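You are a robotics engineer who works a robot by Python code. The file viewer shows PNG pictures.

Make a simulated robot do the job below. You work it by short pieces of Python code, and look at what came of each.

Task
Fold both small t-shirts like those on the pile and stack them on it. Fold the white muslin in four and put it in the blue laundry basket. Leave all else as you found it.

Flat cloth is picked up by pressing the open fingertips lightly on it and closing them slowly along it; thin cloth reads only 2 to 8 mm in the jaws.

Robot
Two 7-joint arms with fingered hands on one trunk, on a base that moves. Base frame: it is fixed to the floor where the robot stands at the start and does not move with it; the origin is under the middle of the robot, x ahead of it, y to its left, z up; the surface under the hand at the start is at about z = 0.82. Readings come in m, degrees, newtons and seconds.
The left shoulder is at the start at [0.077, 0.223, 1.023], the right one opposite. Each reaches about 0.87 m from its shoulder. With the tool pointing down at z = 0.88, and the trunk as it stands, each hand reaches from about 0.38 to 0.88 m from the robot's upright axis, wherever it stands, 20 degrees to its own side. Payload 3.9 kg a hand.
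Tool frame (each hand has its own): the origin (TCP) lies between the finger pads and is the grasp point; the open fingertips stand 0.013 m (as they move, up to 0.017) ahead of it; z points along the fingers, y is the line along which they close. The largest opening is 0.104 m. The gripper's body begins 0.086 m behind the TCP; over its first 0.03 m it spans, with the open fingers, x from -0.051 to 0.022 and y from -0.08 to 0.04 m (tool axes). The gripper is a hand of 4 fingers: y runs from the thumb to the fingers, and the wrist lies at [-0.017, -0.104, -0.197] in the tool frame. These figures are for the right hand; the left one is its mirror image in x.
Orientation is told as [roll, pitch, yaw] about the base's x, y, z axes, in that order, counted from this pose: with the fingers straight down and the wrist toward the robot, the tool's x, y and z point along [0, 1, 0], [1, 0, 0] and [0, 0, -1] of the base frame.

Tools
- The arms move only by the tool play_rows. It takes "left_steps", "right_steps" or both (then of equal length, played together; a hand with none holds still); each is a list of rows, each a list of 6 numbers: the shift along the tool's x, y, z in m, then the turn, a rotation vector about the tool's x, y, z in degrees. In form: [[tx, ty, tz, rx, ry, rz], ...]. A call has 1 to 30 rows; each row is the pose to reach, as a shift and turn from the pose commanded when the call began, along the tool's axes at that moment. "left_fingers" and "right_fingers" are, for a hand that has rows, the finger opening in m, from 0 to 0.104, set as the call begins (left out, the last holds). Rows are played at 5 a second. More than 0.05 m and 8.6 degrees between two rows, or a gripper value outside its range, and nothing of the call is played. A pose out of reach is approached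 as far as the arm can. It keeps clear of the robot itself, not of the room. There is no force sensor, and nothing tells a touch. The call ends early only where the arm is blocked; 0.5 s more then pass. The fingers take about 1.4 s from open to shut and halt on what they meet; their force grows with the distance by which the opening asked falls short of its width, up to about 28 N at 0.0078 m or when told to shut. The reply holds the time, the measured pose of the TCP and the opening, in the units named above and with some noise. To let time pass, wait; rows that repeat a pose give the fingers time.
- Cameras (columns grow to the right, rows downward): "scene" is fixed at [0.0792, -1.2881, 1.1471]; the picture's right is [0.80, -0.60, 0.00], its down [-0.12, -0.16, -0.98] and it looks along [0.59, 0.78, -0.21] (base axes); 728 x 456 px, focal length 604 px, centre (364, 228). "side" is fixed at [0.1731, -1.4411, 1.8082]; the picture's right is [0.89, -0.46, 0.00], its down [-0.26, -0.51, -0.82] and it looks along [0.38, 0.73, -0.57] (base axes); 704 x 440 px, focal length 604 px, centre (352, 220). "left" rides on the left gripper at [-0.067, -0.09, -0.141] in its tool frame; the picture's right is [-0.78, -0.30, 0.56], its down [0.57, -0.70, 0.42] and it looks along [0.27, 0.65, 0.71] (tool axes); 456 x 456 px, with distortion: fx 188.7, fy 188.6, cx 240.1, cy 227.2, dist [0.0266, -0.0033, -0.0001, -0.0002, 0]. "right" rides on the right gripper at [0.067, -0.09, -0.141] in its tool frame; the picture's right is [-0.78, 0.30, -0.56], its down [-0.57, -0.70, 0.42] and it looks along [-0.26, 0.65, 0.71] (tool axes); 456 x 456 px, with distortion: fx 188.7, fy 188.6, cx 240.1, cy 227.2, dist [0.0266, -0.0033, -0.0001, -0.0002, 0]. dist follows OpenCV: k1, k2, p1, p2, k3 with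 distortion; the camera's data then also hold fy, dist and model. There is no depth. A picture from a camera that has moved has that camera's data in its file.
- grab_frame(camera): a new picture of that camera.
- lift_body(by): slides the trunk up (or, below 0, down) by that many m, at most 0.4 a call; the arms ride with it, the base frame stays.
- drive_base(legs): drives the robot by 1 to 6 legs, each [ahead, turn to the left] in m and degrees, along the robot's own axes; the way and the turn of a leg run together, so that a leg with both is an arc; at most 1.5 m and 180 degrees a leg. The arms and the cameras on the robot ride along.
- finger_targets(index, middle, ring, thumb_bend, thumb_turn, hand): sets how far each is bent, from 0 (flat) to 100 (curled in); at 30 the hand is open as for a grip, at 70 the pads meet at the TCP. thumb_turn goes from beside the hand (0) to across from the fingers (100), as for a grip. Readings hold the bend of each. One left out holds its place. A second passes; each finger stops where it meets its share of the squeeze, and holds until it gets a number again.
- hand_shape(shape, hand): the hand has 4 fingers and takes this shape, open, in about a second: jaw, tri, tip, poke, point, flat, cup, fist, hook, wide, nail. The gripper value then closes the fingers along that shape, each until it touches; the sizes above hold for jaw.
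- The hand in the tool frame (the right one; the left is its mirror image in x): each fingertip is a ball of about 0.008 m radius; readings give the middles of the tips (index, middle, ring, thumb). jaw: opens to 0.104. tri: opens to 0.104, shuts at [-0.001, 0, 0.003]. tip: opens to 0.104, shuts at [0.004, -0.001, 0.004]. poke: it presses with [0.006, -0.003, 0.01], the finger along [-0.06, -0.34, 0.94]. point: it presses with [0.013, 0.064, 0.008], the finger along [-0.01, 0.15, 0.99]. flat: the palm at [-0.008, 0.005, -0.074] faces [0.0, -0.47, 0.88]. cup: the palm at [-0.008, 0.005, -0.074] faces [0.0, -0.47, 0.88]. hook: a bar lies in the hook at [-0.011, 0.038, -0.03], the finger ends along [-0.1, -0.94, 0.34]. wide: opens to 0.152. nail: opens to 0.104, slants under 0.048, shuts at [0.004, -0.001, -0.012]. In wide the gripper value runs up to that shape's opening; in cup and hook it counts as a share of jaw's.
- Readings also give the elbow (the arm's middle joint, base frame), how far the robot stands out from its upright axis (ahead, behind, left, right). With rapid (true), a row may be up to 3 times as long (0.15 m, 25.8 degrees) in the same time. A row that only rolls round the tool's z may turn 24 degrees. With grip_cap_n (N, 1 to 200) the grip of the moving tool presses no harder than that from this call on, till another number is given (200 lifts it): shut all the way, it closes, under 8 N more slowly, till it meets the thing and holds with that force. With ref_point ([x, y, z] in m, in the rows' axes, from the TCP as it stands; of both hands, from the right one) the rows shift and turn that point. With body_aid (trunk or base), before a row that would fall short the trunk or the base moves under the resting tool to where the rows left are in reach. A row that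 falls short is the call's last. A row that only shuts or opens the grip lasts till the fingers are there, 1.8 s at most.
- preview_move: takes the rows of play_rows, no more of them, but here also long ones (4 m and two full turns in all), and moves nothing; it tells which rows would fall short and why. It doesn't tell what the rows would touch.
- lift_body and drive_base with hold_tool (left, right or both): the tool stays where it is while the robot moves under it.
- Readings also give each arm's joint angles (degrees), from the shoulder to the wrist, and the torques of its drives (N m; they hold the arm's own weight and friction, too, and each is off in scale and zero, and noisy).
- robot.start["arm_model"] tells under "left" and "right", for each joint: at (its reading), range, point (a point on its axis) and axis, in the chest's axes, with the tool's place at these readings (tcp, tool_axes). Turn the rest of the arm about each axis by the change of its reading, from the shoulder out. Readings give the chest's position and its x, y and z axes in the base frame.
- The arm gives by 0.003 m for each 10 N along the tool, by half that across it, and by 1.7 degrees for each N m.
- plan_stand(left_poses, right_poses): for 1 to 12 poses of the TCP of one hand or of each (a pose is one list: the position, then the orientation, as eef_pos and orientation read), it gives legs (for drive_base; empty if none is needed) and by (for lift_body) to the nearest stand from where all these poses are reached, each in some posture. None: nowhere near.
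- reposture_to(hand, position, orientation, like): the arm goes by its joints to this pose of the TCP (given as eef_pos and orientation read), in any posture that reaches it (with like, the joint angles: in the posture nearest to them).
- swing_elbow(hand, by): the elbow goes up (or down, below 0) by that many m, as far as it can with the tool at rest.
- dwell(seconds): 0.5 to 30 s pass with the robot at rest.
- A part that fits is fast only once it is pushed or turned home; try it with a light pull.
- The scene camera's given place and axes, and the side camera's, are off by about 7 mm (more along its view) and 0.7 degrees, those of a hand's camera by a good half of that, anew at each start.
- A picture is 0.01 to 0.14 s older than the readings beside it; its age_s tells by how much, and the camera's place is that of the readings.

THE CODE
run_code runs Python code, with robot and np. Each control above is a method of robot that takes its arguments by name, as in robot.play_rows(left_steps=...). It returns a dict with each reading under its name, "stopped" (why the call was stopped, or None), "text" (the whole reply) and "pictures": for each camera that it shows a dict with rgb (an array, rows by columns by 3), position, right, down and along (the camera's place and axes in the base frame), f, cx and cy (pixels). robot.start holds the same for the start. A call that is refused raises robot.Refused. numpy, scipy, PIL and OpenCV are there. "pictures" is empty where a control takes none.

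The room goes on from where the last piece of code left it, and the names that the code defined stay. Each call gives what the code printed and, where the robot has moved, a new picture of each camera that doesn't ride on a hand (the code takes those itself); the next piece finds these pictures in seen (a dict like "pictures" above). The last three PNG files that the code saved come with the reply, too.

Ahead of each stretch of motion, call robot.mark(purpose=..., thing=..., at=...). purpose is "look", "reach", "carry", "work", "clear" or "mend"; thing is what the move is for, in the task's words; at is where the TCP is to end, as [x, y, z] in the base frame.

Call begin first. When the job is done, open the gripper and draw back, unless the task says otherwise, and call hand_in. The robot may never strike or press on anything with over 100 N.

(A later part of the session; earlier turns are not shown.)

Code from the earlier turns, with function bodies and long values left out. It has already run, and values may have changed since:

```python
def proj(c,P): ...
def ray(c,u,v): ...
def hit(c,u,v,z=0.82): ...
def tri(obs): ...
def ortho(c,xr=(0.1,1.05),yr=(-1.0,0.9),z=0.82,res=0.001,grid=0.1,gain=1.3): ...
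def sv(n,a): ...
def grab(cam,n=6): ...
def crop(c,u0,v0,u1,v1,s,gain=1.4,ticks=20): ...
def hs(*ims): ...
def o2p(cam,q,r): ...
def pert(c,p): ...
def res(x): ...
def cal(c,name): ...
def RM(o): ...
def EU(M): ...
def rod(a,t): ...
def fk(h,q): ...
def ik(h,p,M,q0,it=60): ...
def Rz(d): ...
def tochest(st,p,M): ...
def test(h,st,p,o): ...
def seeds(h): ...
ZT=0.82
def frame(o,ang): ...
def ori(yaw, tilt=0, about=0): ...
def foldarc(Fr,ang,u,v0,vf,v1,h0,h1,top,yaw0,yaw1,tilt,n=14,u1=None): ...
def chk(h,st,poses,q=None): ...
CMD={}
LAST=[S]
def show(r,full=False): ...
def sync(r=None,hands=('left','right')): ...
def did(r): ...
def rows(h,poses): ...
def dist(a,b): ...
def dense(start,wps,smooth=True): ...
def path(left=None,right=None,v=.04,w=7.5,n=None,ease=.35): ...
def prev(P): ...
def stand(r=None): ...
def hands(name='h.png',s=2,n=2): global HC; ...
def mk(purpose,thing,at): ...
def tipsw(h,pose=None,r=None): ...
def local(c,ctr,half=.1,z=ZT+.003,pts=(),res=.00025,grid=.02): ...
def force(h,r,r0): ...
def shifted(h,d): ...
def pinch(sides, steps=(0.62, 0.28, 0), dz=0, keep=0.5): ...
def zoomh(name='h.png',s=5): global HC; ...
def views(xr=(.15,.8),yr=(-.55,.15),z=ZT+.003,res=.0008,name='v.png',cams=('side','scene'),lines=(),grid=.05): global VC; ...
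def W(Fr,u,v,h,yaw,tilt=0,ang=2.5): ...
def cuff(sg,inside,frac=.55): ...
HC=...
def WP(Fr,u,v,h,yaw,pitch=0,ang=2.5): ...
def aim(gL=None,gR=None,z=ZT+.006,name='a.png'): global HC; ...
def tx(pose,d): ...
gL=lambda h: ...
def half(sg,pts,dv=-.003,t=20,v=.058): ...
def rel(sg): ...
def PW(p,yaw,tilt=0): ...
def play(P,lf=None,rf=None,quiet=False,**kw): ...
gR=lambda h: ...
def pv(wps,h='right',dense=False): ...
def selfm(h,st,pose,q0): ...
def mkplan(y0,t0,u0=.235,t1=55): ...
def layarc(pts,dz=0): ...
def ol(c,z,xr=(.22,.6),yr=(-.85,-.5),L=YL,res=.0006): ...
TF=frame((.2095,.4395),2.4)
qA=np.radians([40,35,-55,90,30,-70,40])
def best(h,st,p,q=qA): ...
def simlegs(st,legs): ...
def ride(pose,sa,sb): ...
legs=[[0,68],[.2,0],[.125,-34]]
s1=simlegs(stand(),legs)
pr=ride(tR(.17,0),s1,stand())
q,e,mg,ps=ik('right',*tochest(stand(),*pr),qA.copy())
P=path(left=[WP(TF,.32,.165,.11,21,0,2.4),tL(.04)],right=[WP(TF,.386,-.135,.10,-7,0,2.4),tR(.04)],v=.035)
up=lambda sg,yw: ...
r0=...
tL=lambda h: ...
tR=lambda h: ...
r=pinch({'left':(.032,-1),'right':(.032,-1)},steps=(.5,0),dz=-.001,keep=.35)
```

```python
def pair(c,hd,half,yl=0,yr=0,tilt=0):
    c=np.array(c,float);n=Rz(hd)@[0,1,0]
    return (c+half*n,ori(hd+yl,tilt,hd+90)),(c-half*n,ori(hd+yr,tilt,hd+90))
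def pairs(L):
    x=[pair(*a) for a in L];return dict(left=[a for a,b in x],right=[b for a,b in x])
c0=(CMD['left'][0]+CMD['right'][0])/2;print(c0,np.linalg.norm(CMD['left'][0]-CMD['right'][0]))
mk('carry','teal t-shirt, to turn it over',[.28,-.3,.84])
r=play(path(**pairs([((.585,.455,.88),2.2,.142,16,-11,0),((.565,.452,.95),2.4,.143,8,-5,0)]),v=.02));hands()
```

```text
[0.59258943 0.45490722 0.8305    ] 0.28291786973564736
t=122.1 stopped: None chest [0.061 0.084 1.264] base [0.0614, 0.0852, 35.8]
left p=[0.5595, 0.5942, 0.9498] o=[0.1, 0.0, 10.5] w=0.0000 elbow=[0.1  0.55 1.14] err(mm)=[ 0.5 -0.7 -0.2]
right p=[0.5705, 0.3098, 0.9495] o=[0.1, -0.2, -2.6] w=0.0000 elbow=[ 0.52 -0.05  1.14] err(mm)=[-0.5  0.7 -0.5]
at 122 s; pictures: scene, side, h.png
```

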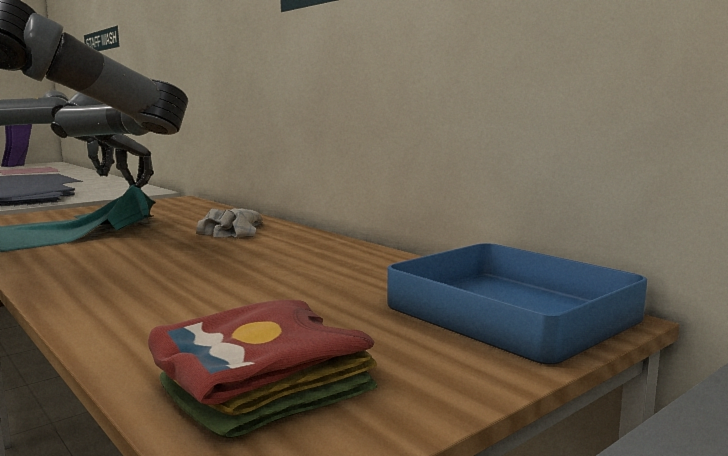

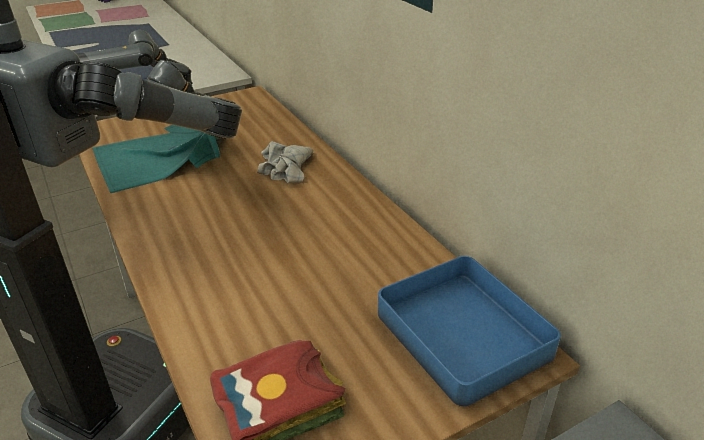

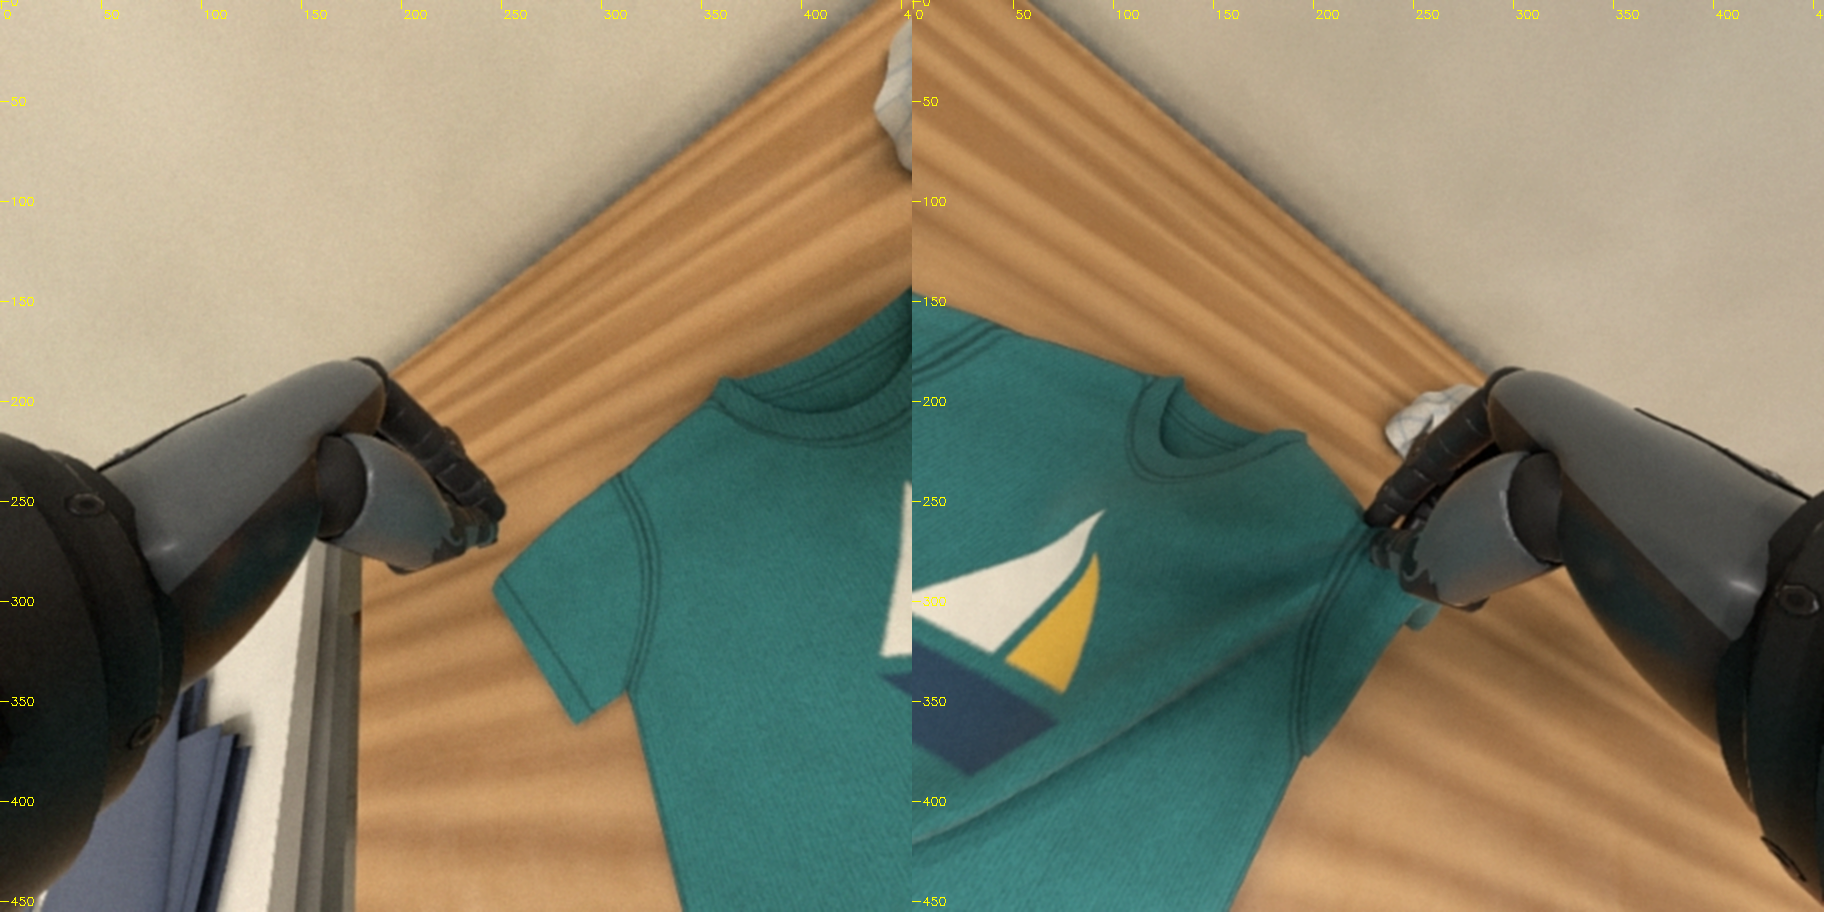

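```python
show(LAST[0],True)
sv('a.png',hs(ortho(HC['left'],(.42,.74),(.42,.74),ZT+.003,.0004,.02),crop(HC['right'],190,220,300,330,7,1.8)))
```

```text
t=122.1 stopped: None chest [0.061 0.084 1.264] base [0.0614, 0.0852, 35.8]
left p=[0.5595, 0.5942, 0.9498] o=[0.1, 0.0, 10.5] w=0.0000 elbow=[0.1  0.55 1.14] err(mm)=[ 0.5 -0.7 -0.2]
   q [48.5, 38.9, -48.1, 82.6, 48.1, -57.1, 21.2] 
   tau [19.82, 5.48, 11.97, 5.5, -1.21, 0.75, 0.0] 
   tips [[-0.0076, 0.0051, 0.005], [0.0113, 0.0028, 0.0046], [0.0291, 0.0044, 0.0002], [0.0017, -0.0025, 0.0017]] [70.0, 71.0, 71.0, 70.0, 100.0]
right p=[0.5705, 0.3098, 0.9495] o=[0.1, -0.2, -2.6] w=0.0000 elbow=[ 0.52 -0.05  1.14] err(mm)=[-0.5  0.7 -0.5]
   q [49.7, 44.9, -68.8, 114.5, 27.4, -101.9, 112.0] 
   tau [13.55, 2.56, 7.73, 3.21, -1.2, -0.14, 0.01] 
   tips [[0.0071, 0.0078, 0.0046], [-0.0114, 0.0064, 0.0039], [-0.029, -0.0003, 0.0007], [-0.0017, -0.0051, 0.002]] [69.0, 70.0, 72.0, 70.0, 100.0]
at 122 s; pictures: a.png
```

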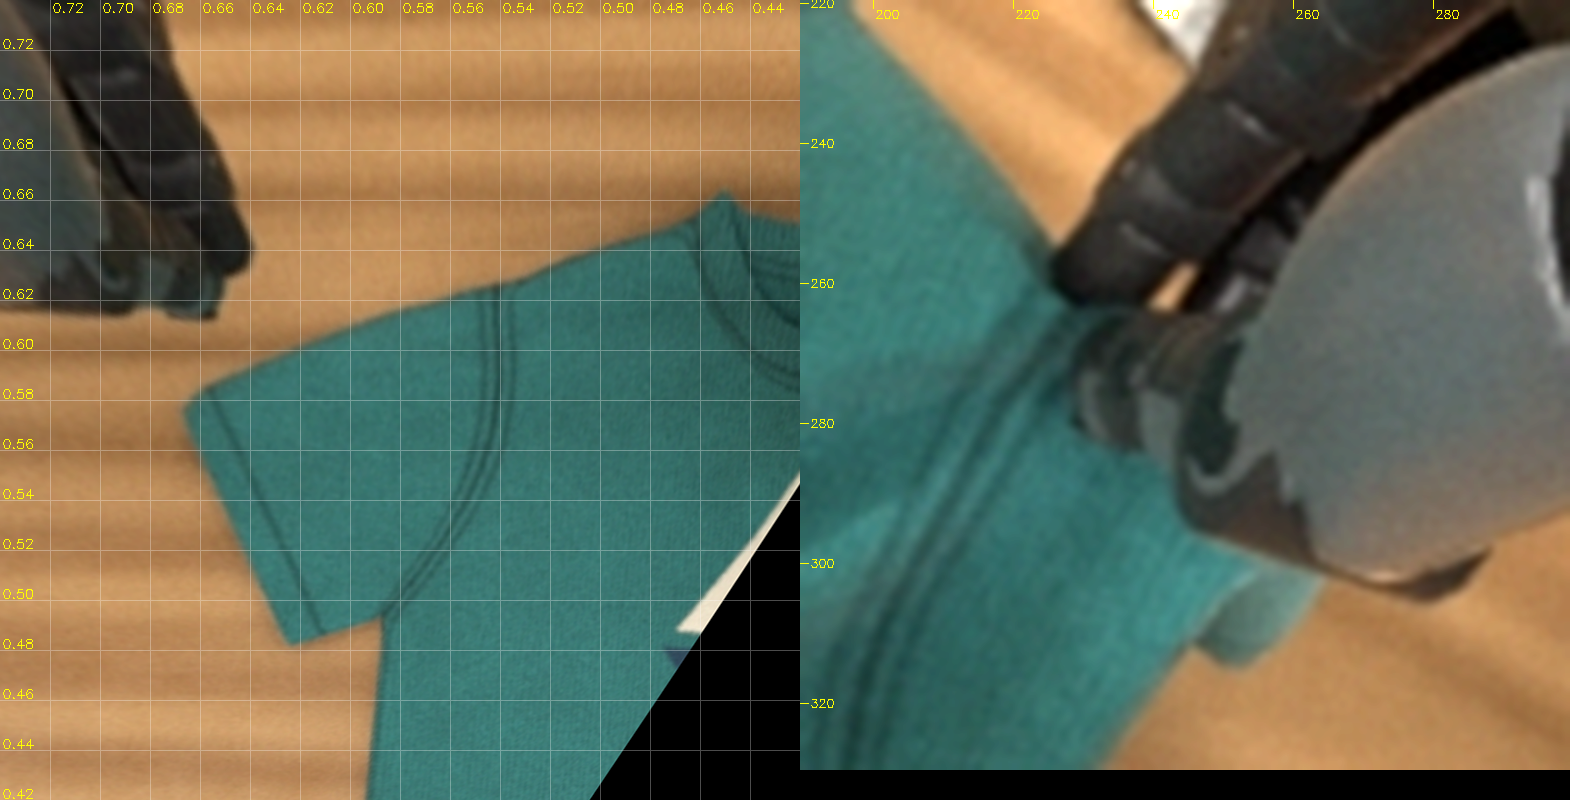

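```python
e=np.array([.624,.553]);nn=np.array([np.cos(np.radians(16)),np.sin(np.radians(16))]);g=e-.026*nn
tL=lambda h:PW((*g,ZT+h),16)
mk('mend','left shoulder of teal t-shirt',tL(.01)[0])
r0=play(path(left=[PW((g[0]-.01,g[1]+.01,.90),15),tL(.035)],v=.025),lf=.046,quiet=True)
r=play(path(left=[tL(.0095)],v=.009),quiet=True);print(force('left',r,r0))
r=pinch({'left':(.046,-1)},steps=(.62,.28,0),dz=-.001,keep=.3);show(r,True)
print(force('left',r,r0));zoomh()
```

```text
[0.2 1.  3.9]
t=127.6 stopped: None chest [0.061 0.083 1.264] base [0.0614, 0.0852, 35.8]
left p=[0.5871, 0.5419, 0.8313] o=[-0.1, -0.1, 15.9] w=0.0043 elbow=[0.14 0.49 1.09] err(mm)=[ 1.4 -0.1  2.8]
   q [44.9, 24.0, -54.8, 66.3, 32.0, -46.5, 32.5] 
   tau [16.13, 3.51, 7.28, 5.4, -0.64, 0.01, -0.13] 
   tips [[-0.0074, 0.0099, 0.0047], [0.0113, 0.01, 0.0022], [0.0306, 0.0036, 0.001], [-0.0014, -0.0058, -0.0003]] [68.0, 69.0, 71.0, 68.0, 100.0]
right p=[0.5707, 0.3096, 0.9503] o=[0.1, -0.2, -2.6] w=0.0000 elbow=[ 0.52 -0.05  1.14] err(mm)=[-0.3  0.5  0.3]
   q [49.7, 44.9, -68.8, 114.5, 27.4, -101.9, 112.0] 
   tau [13.77, 3.15, 7.63, 3.41, -1.2, -0.09, -0.01] 
   tips [[0.0071, 0.0078, 0.0046], [-0.0114, 0.0064, 0.0039], [-0.029, -0.0003, 0.0007], [-0.0017, -0.0051, 0.002]] [69.0, 70.0, 72.0, 70.0, 100.0]
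[ 2.9 -0.5  4.4]
at 128 s; pictures: scene, side, h.png
```

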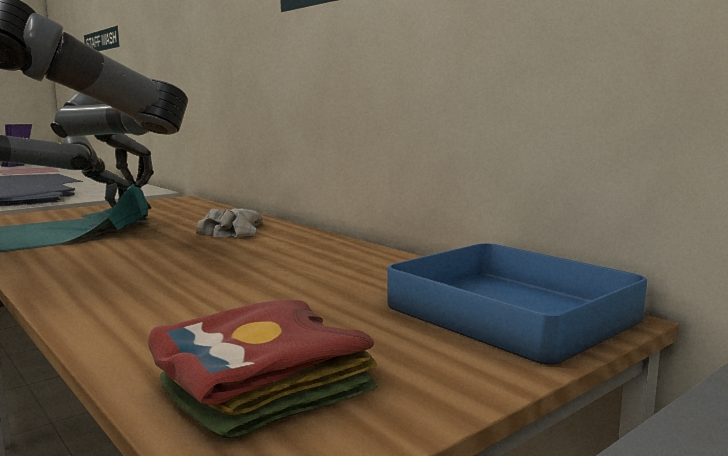

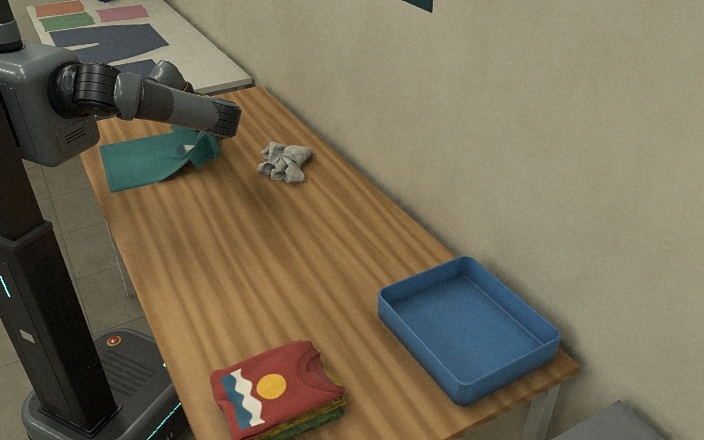

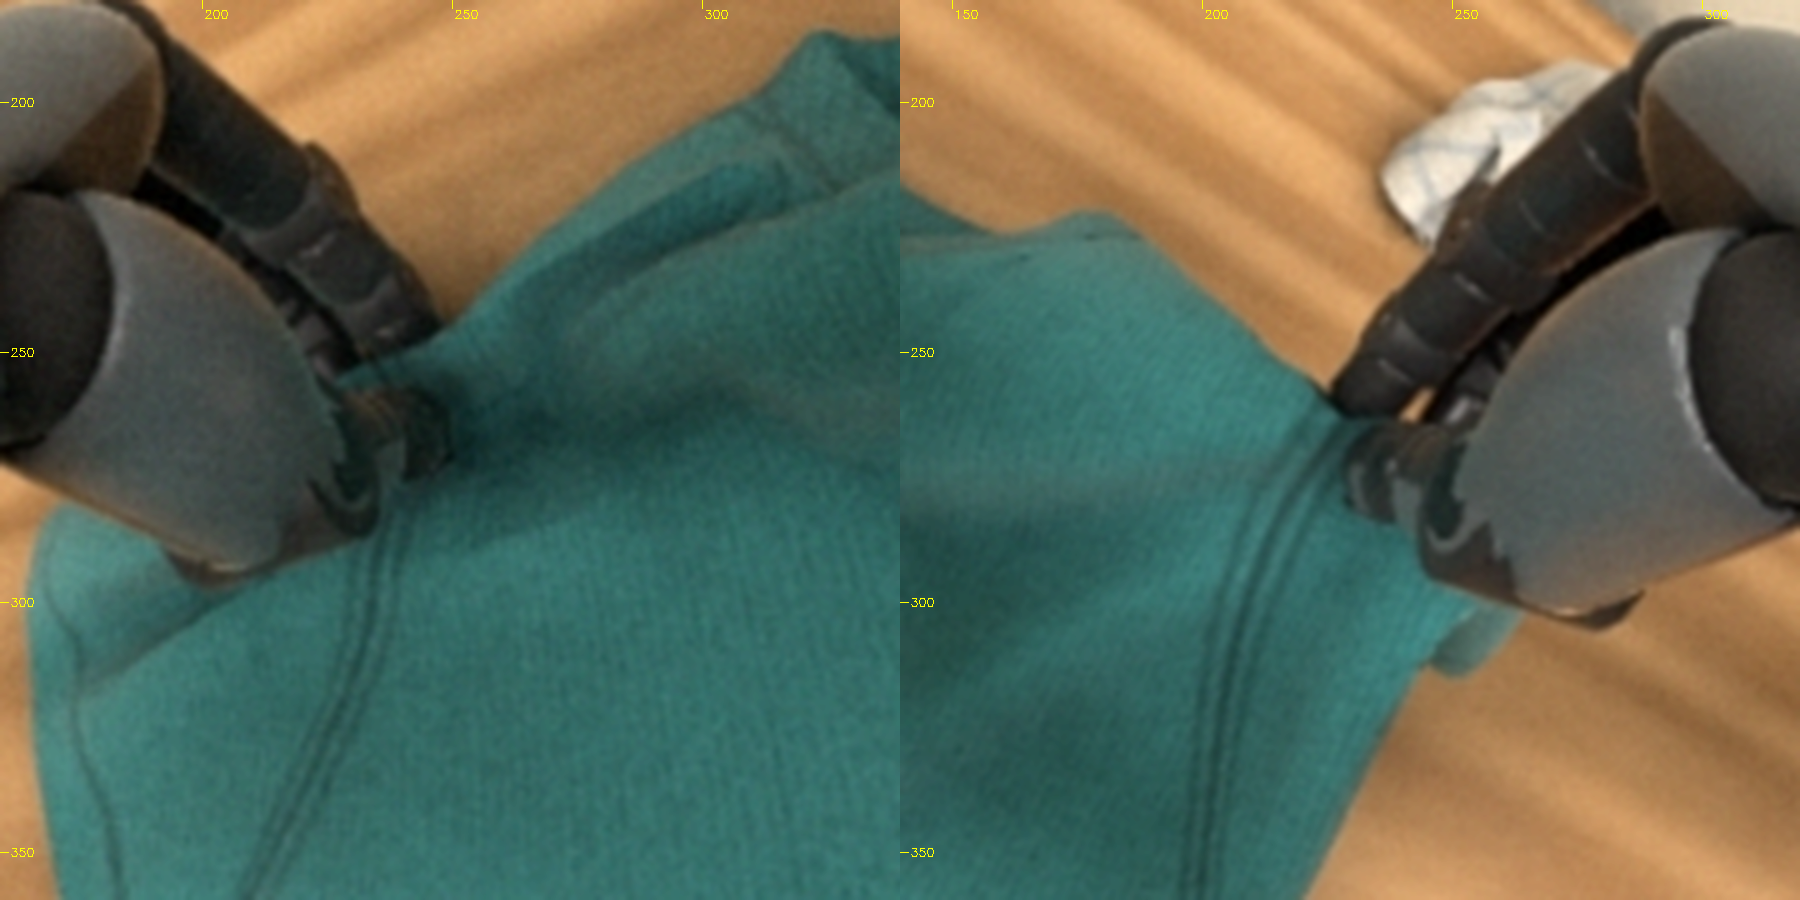

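```python
hd=stand()[2];cc=np.array(stand()[:2])+.53*np.array([np.cos(np.radians(hd)),np.sin(np.radians(hd))])
Wp=pairs([((.555,.435,.97),2.4,.133,8,-4,0),((.50,.425,1.10),10,.134,2,0,-10),((.485,.405,1.21),24,.134,-3,3,-20),((*cc,1.28),hd,.134,-5,5,-28)])
r=prev(Wp)
if 'every row' in r['text']:
    mk('carry','teal t-shirt, to turn it over',[.28,-.3,.84])
    r=play(path(**Wp,v=.025));hands()
sv('a.png',hs(crop(grab('scene',2),0,0,280,280,3),crop(grab('side',2),100,0,320,220,4)))
```

```text
preview: every row is in reach
left fingertips at the last pose, as now bent (base frame): [[0.428, 0.499, 1.281], [0.418, 0.515, 1.283], [0.403, 0.528, 1.282], [0.411, 0.497, 1.277]]
right fingertips at the last pose, as now bent (base frame): [[0.573, 0.295, 1.279], [0.584, 0.28, 1.28], [0.589, 0.261, 1.281], [0.568, 0.28, 1.277]]
t=132.2 stopped: None chest [0.062 0.084 1.264] base [0.0614, 0.0852, 35.8]
left p=[0.4143, 0.5, 1.28] o=[2.9, -27.9, 29.7] w=0.0010 elbow=[0.02 0.6  1.22] err(mm)=[ 0.1 -0.6  0. ]
right p=[0.5698, 0.2829, 1.2803] o=[-2.5, -28.0, 41.3] w=0.0000 elbow=[ 0.53 -0.13  1.22] err(mm)=[-0.3  0.3  0.3]
at 133 s; pictures: scene, side, h.png, a.png
```

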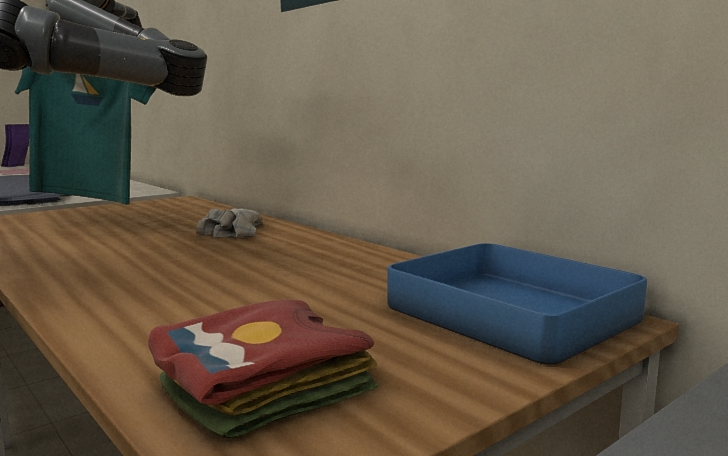

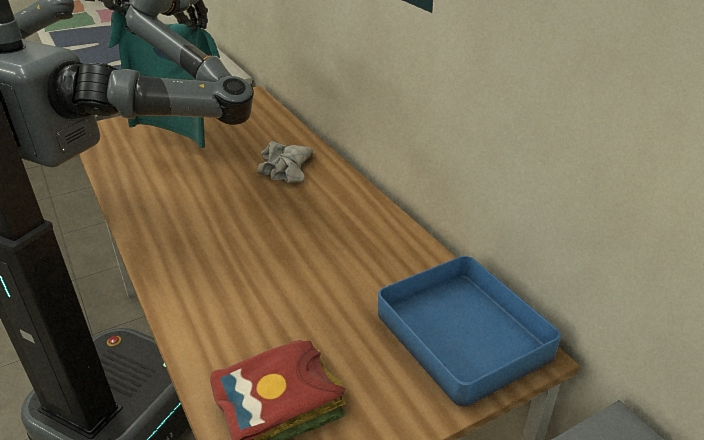

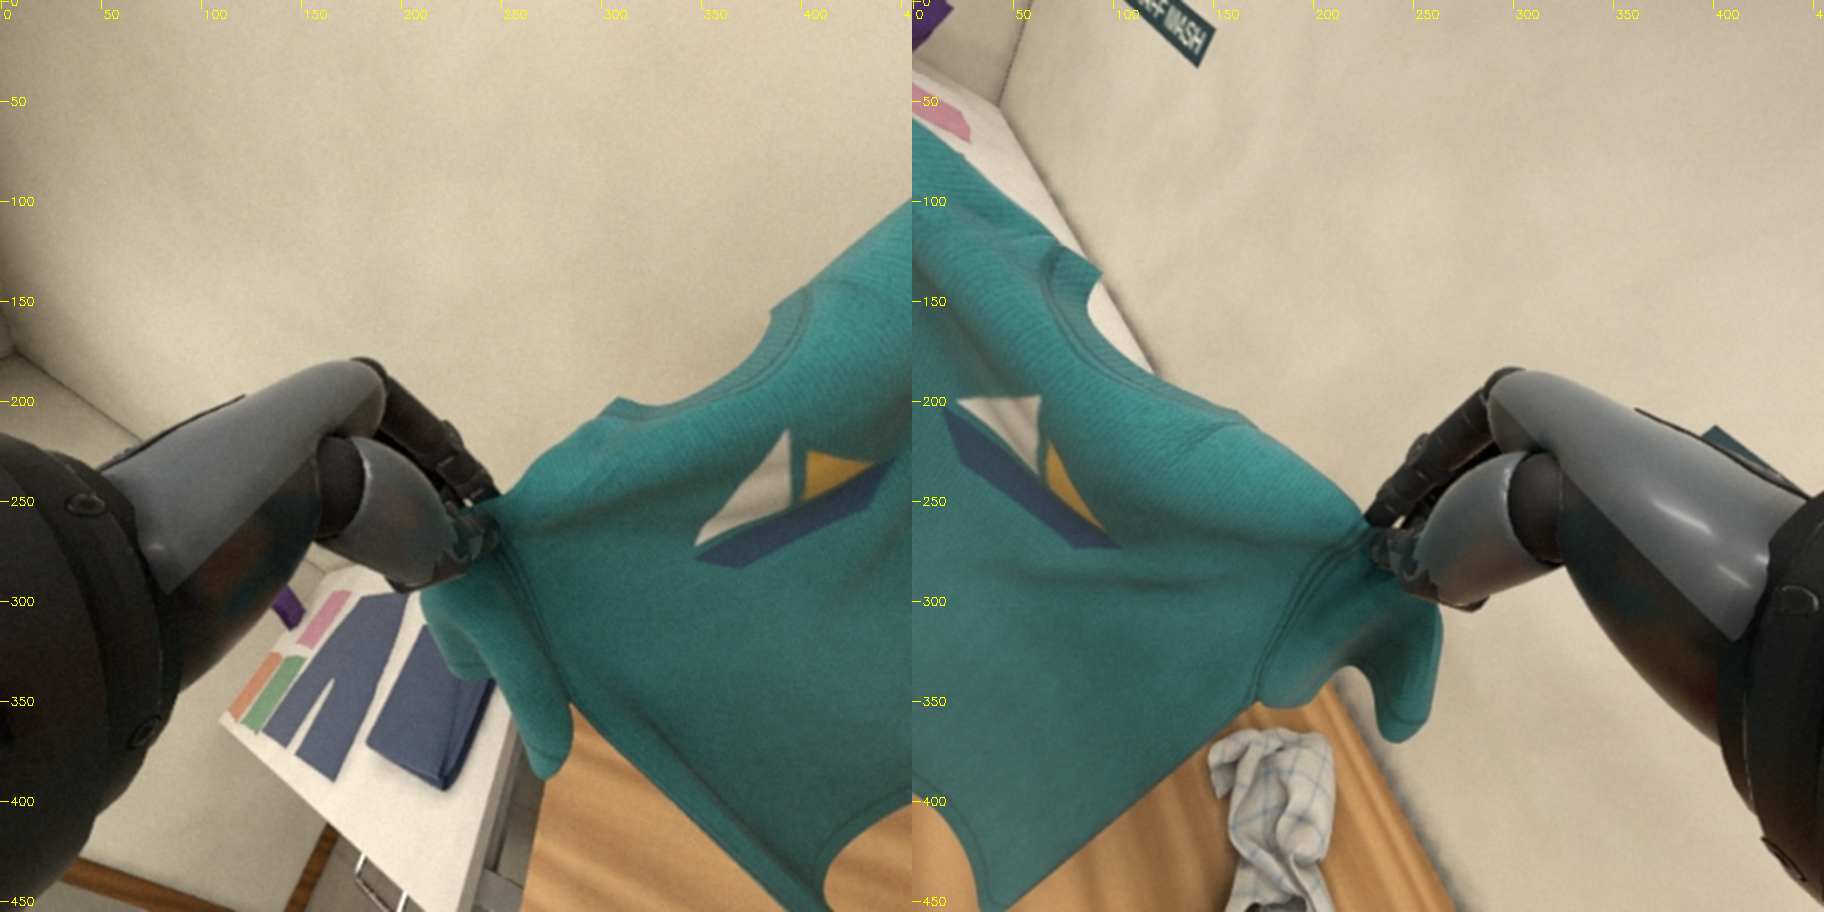

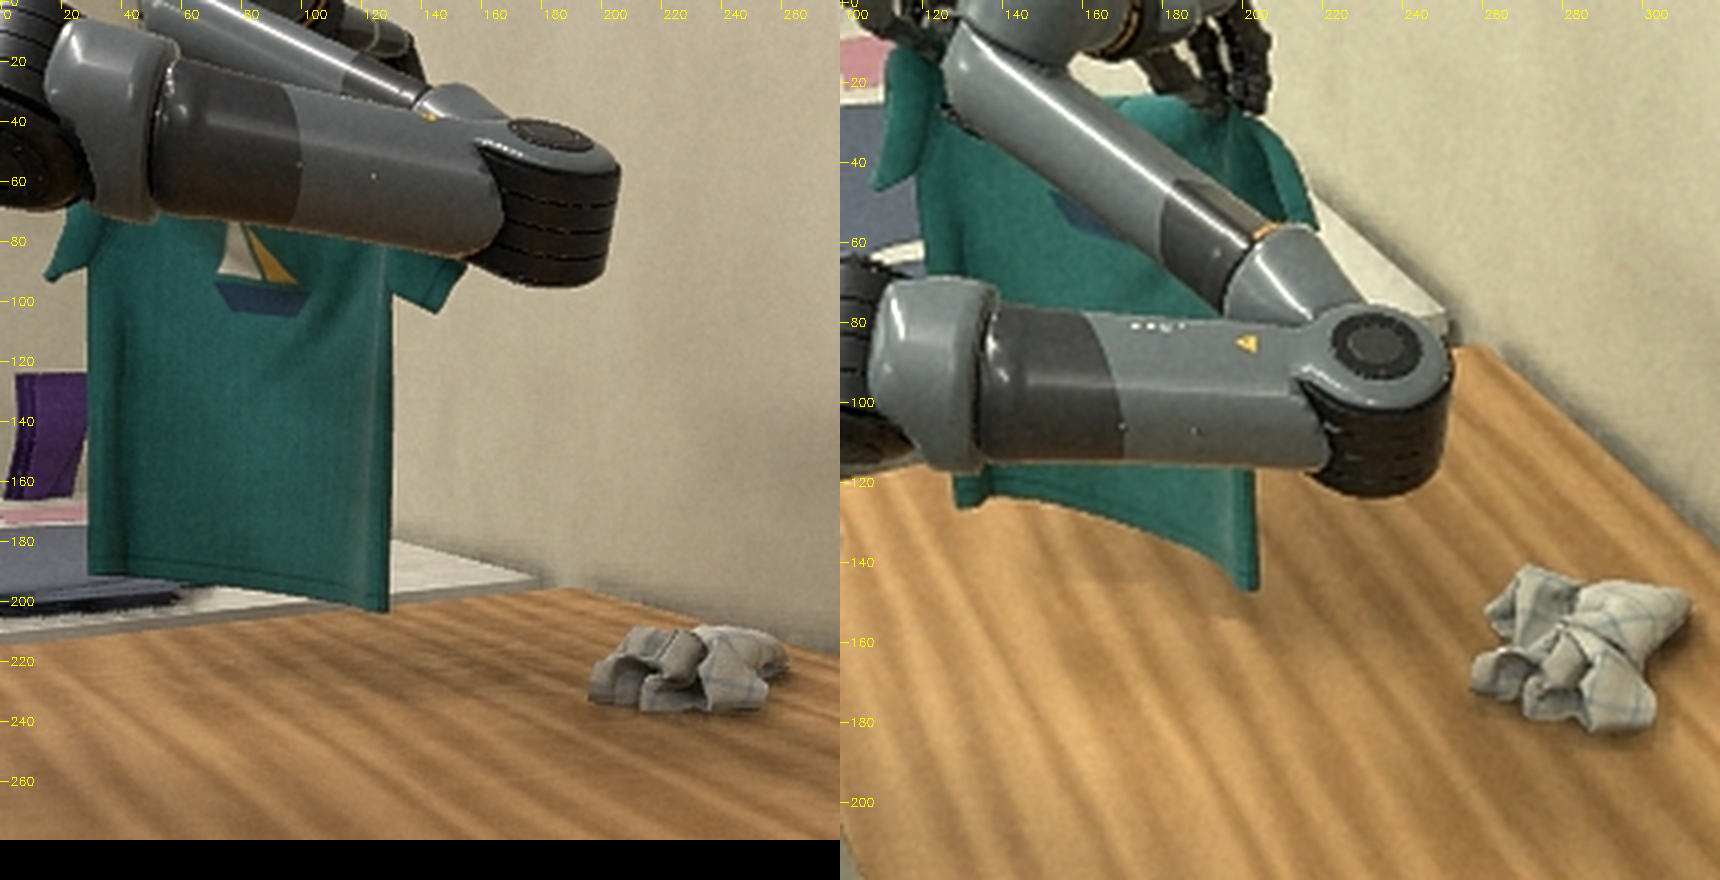

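```python
legs=[[-.10,40],[-.19,0],[0,-73.2]];print(simlegs(stand(),legs))
r=did(robot.drive_base(legs=legs));show(r,True);print(stand())
VC={k:cal(grab(k,2),k) for k in('scene','side')}
sv('a.png',hs(crop(VC['scene'],60,0,340,300,3),crop(VC['side'],130,0,380,280,3)));hands()
```

```text
(np.float64(-0.04124464549441405), np.float64(-0.1810235053191478), np.float64(2.3703143297898492), 1.2638)
t=140.9 stopped: None chest [-0.047 -0.176  1.264] base [-0.0473, -0.1785, 1.4]
left p=[0.4797, -0.0317, 1.2796] o=[2.7, -27.9, -4.6] w=0.0006 elbow=[0.21 0.27 1.22] err(mm)=[0. 0. 0.]
   q [49.5, 62.2, -27.0, 142.3, 34.9, -92.7, 62.7] 
   tau [12.77, 5.4, 10.82, 0.35, -1.75, 0.6, -0.01] 
   tips [[-0.0079, 0.01, 0.0054], [0.0108, 0.0096, 0.0039], [0.0301, 0.0023, -0.0002], [-0.0001, -0.0044, 0.0002]] [67.0, 69.0, 72.0, 69.0, 100.0]
right p=[0.4861, -0.298, 1.2797] o=[-2.5, -28.0, 7.0] w=0.0000 elbow=[ 0.23 -0.62  1.22] err(mm)=[0. 0. 0.]
   q [49.7, 63.6, -27.3, 142.4, 35.5, -91.7, 63.7] 
   tau [12.03, 4.18, 6.62, -0.64, -1.18, 0.54, 0.03] 
   tips [[0.0072, 0.0071, 0.0039], [-0.0114, 0.0064, 0.0039], [-0.029, -0.0003, 0.0007], [-0.0017, -0.0051, 0.002]] [69.0, 70.0, 72.0, 70.0, 100.0]
(-0.0466, -0.1765, np.float64(1.3065092972215215), 1.2636)
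at 142 s; pictures: scene, side, a.png, h.png
```

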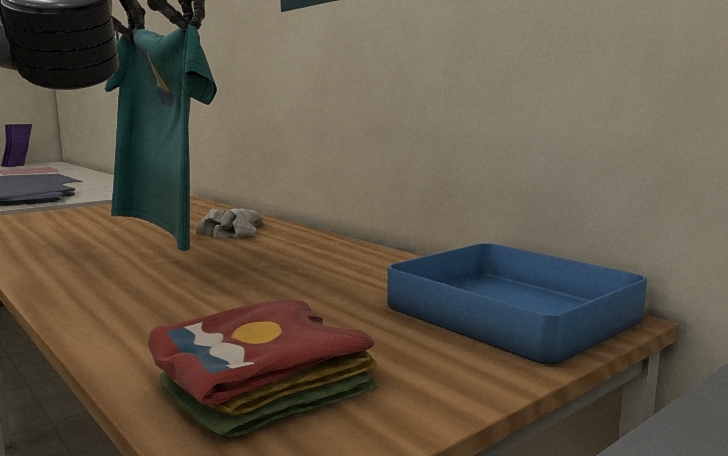

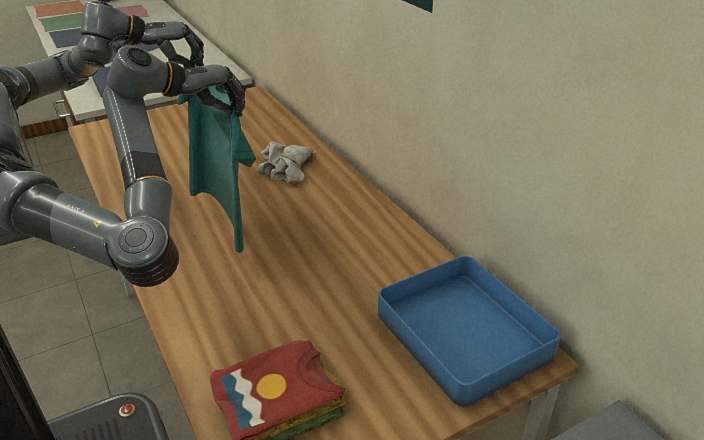

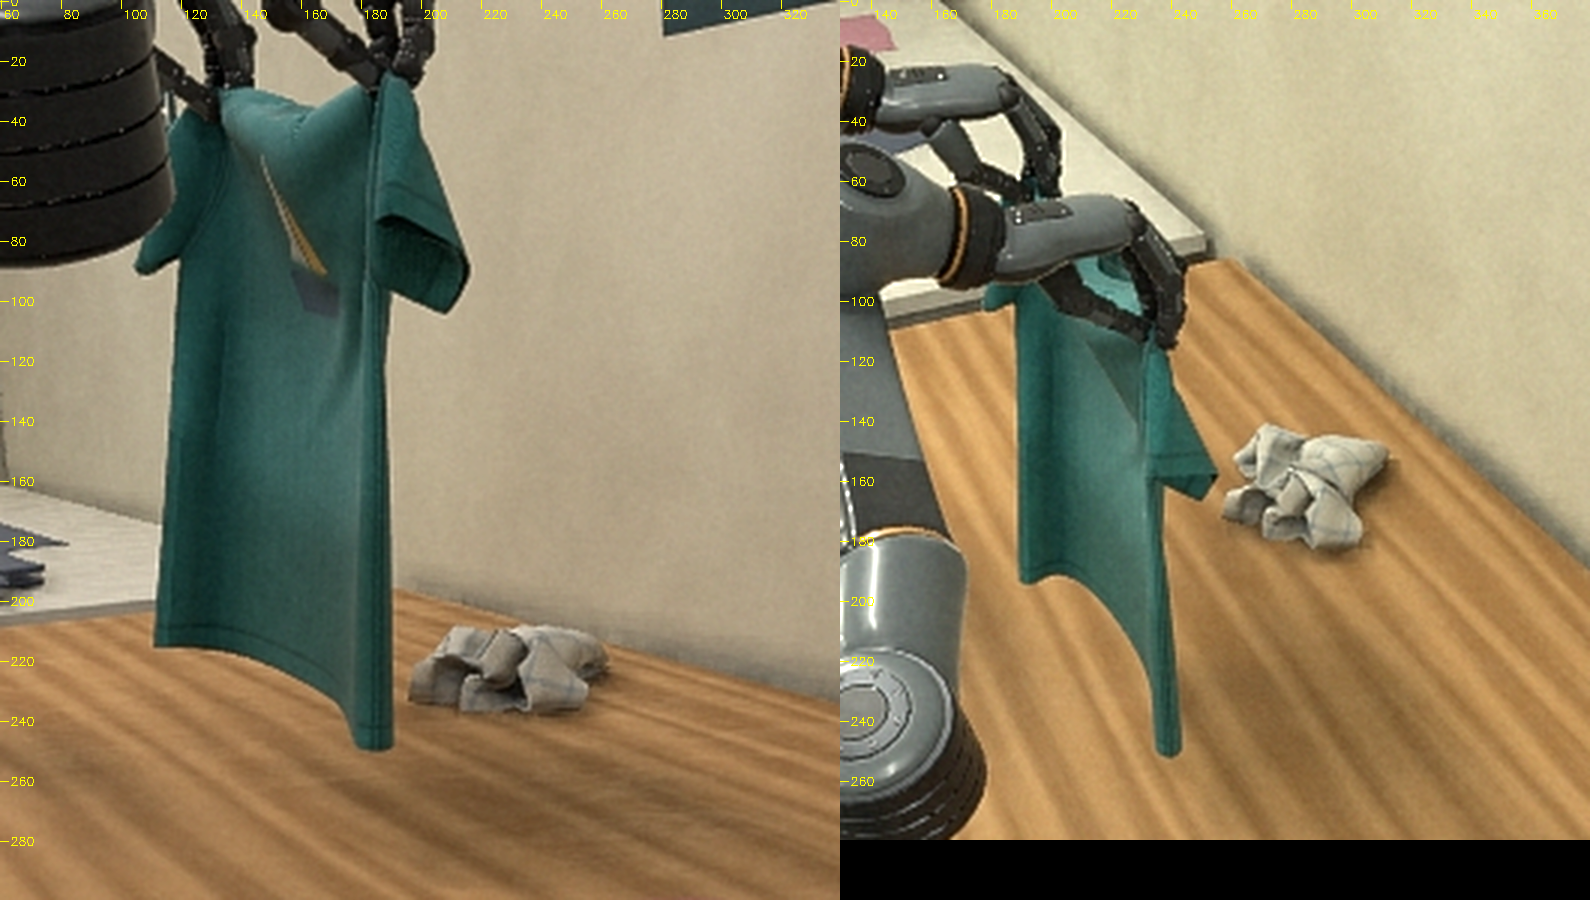

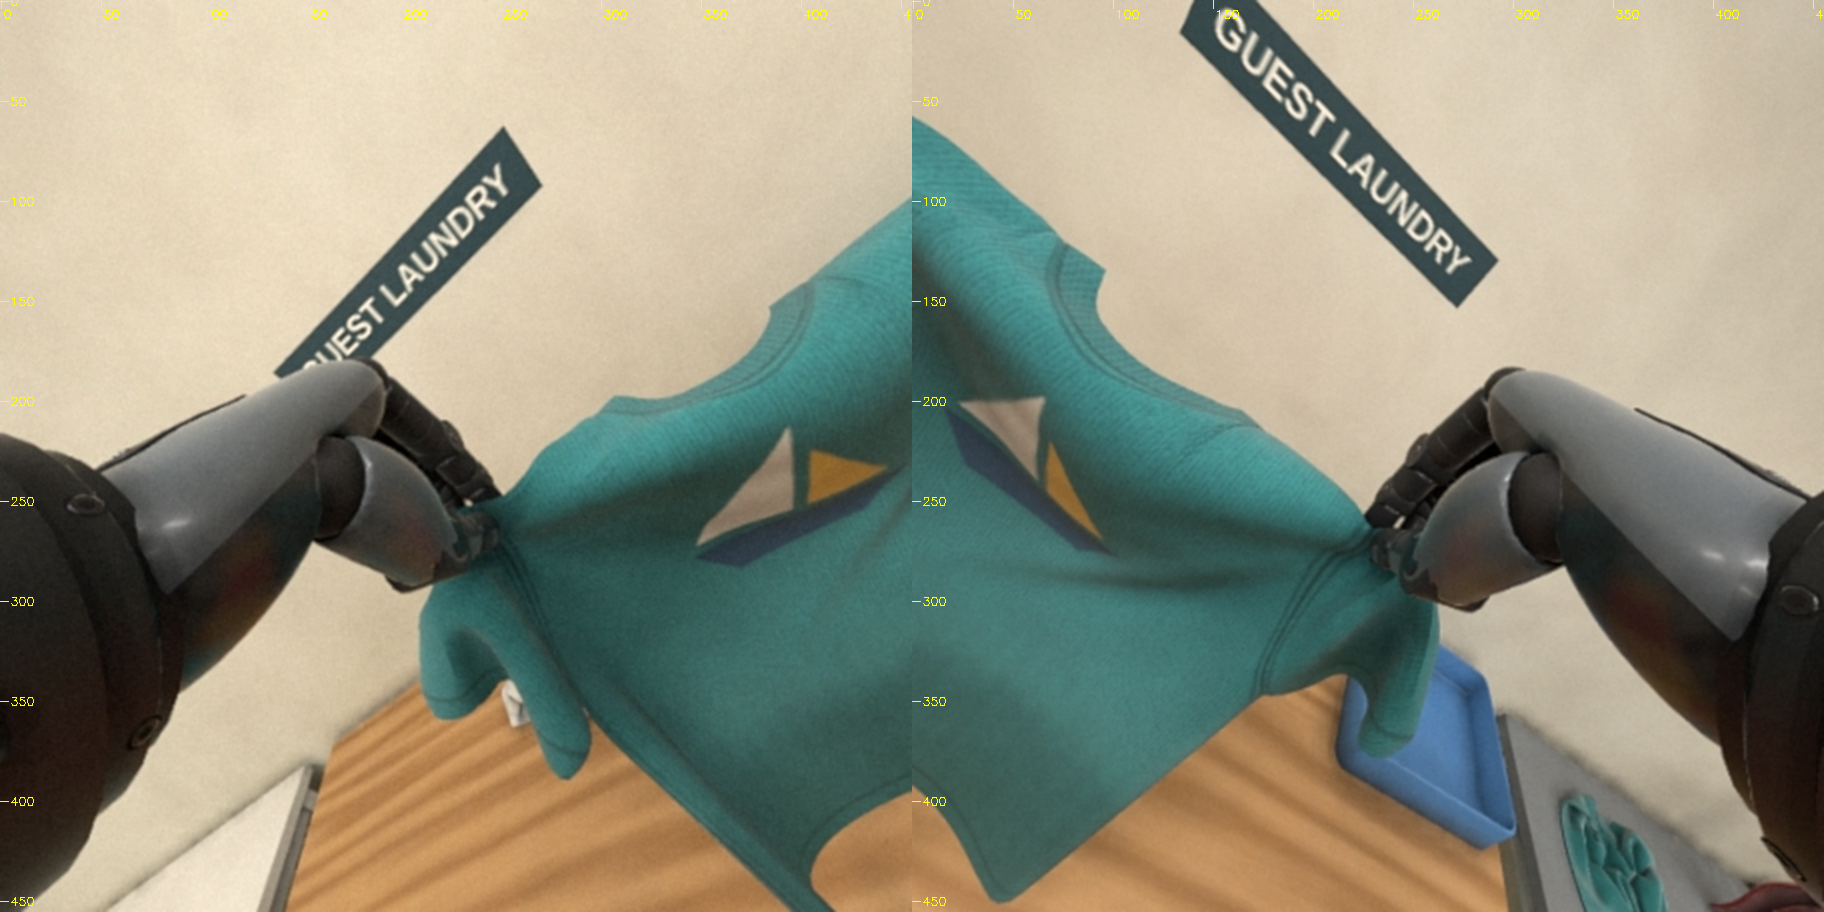

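```python
def cl(x,z): return (x,-.19+(x-.5)*np.tan(np.radians(2.4)),z)
Wp=pairs([(cl(x,z),2.4,.134,-yw,yw,t) for x,z,yw,t in[(.64,1.275,5,-30),(.77,1.245,5,-35),(.735,1.198,5,-35),(.62,1.105,5,-32),(.49,.985,6,-28),(.39,.90,9,-24),(.318,.85,12,-20)]])
r=prev(Wp)
if 'every row' in r['text']:
    P=path(**Wp,v=.028);k=len(P['left']);print(k)
    r=play(P)
views(xr=(.15,.85),yr=(-.55,.15));hands()
sv('a.png',crop(VC['scene'],0,200,330,350,5))
```

```text
preview: every row is in reach
left fingertips at the last pose, as now bent (base frame): [[0.322, -0.074, 0.848], [0.324, -0.055, 0.85], [0.319, -0.035, 0.853], [0.308, -0.063, 0.847]]
right fingertips at the last pose, as now bent (base frame): [[0.33, -0.323, 0.848], [0.334, -0.341, 0.849], [0.33, -0.36, 0.852], [0.319, -0.334, 0.848]]
33
t=151.8 stopped: None chest [-0.047 -0.177  1.265] base [-0.0473, -0.1785, 1.5]
left p=[0.3119, -0.0641, 0.8501] o=[4.2, -19.5, -10.2] w=0.0005 elbow=[0.02 0.28 1.08] err(mm)=[-0.5 -0.4  0.1]
right p=[0.3231, -0.3326, 0.8504] o=[-4.2, -19.5, 14.9] w=0.0000 elbow=[-0.03 -0.64  1.11] err(mm)=[-0.5 -1.1  0.4]
at 152 s; pictures: scene, side, v.png, h.png, a.png
```

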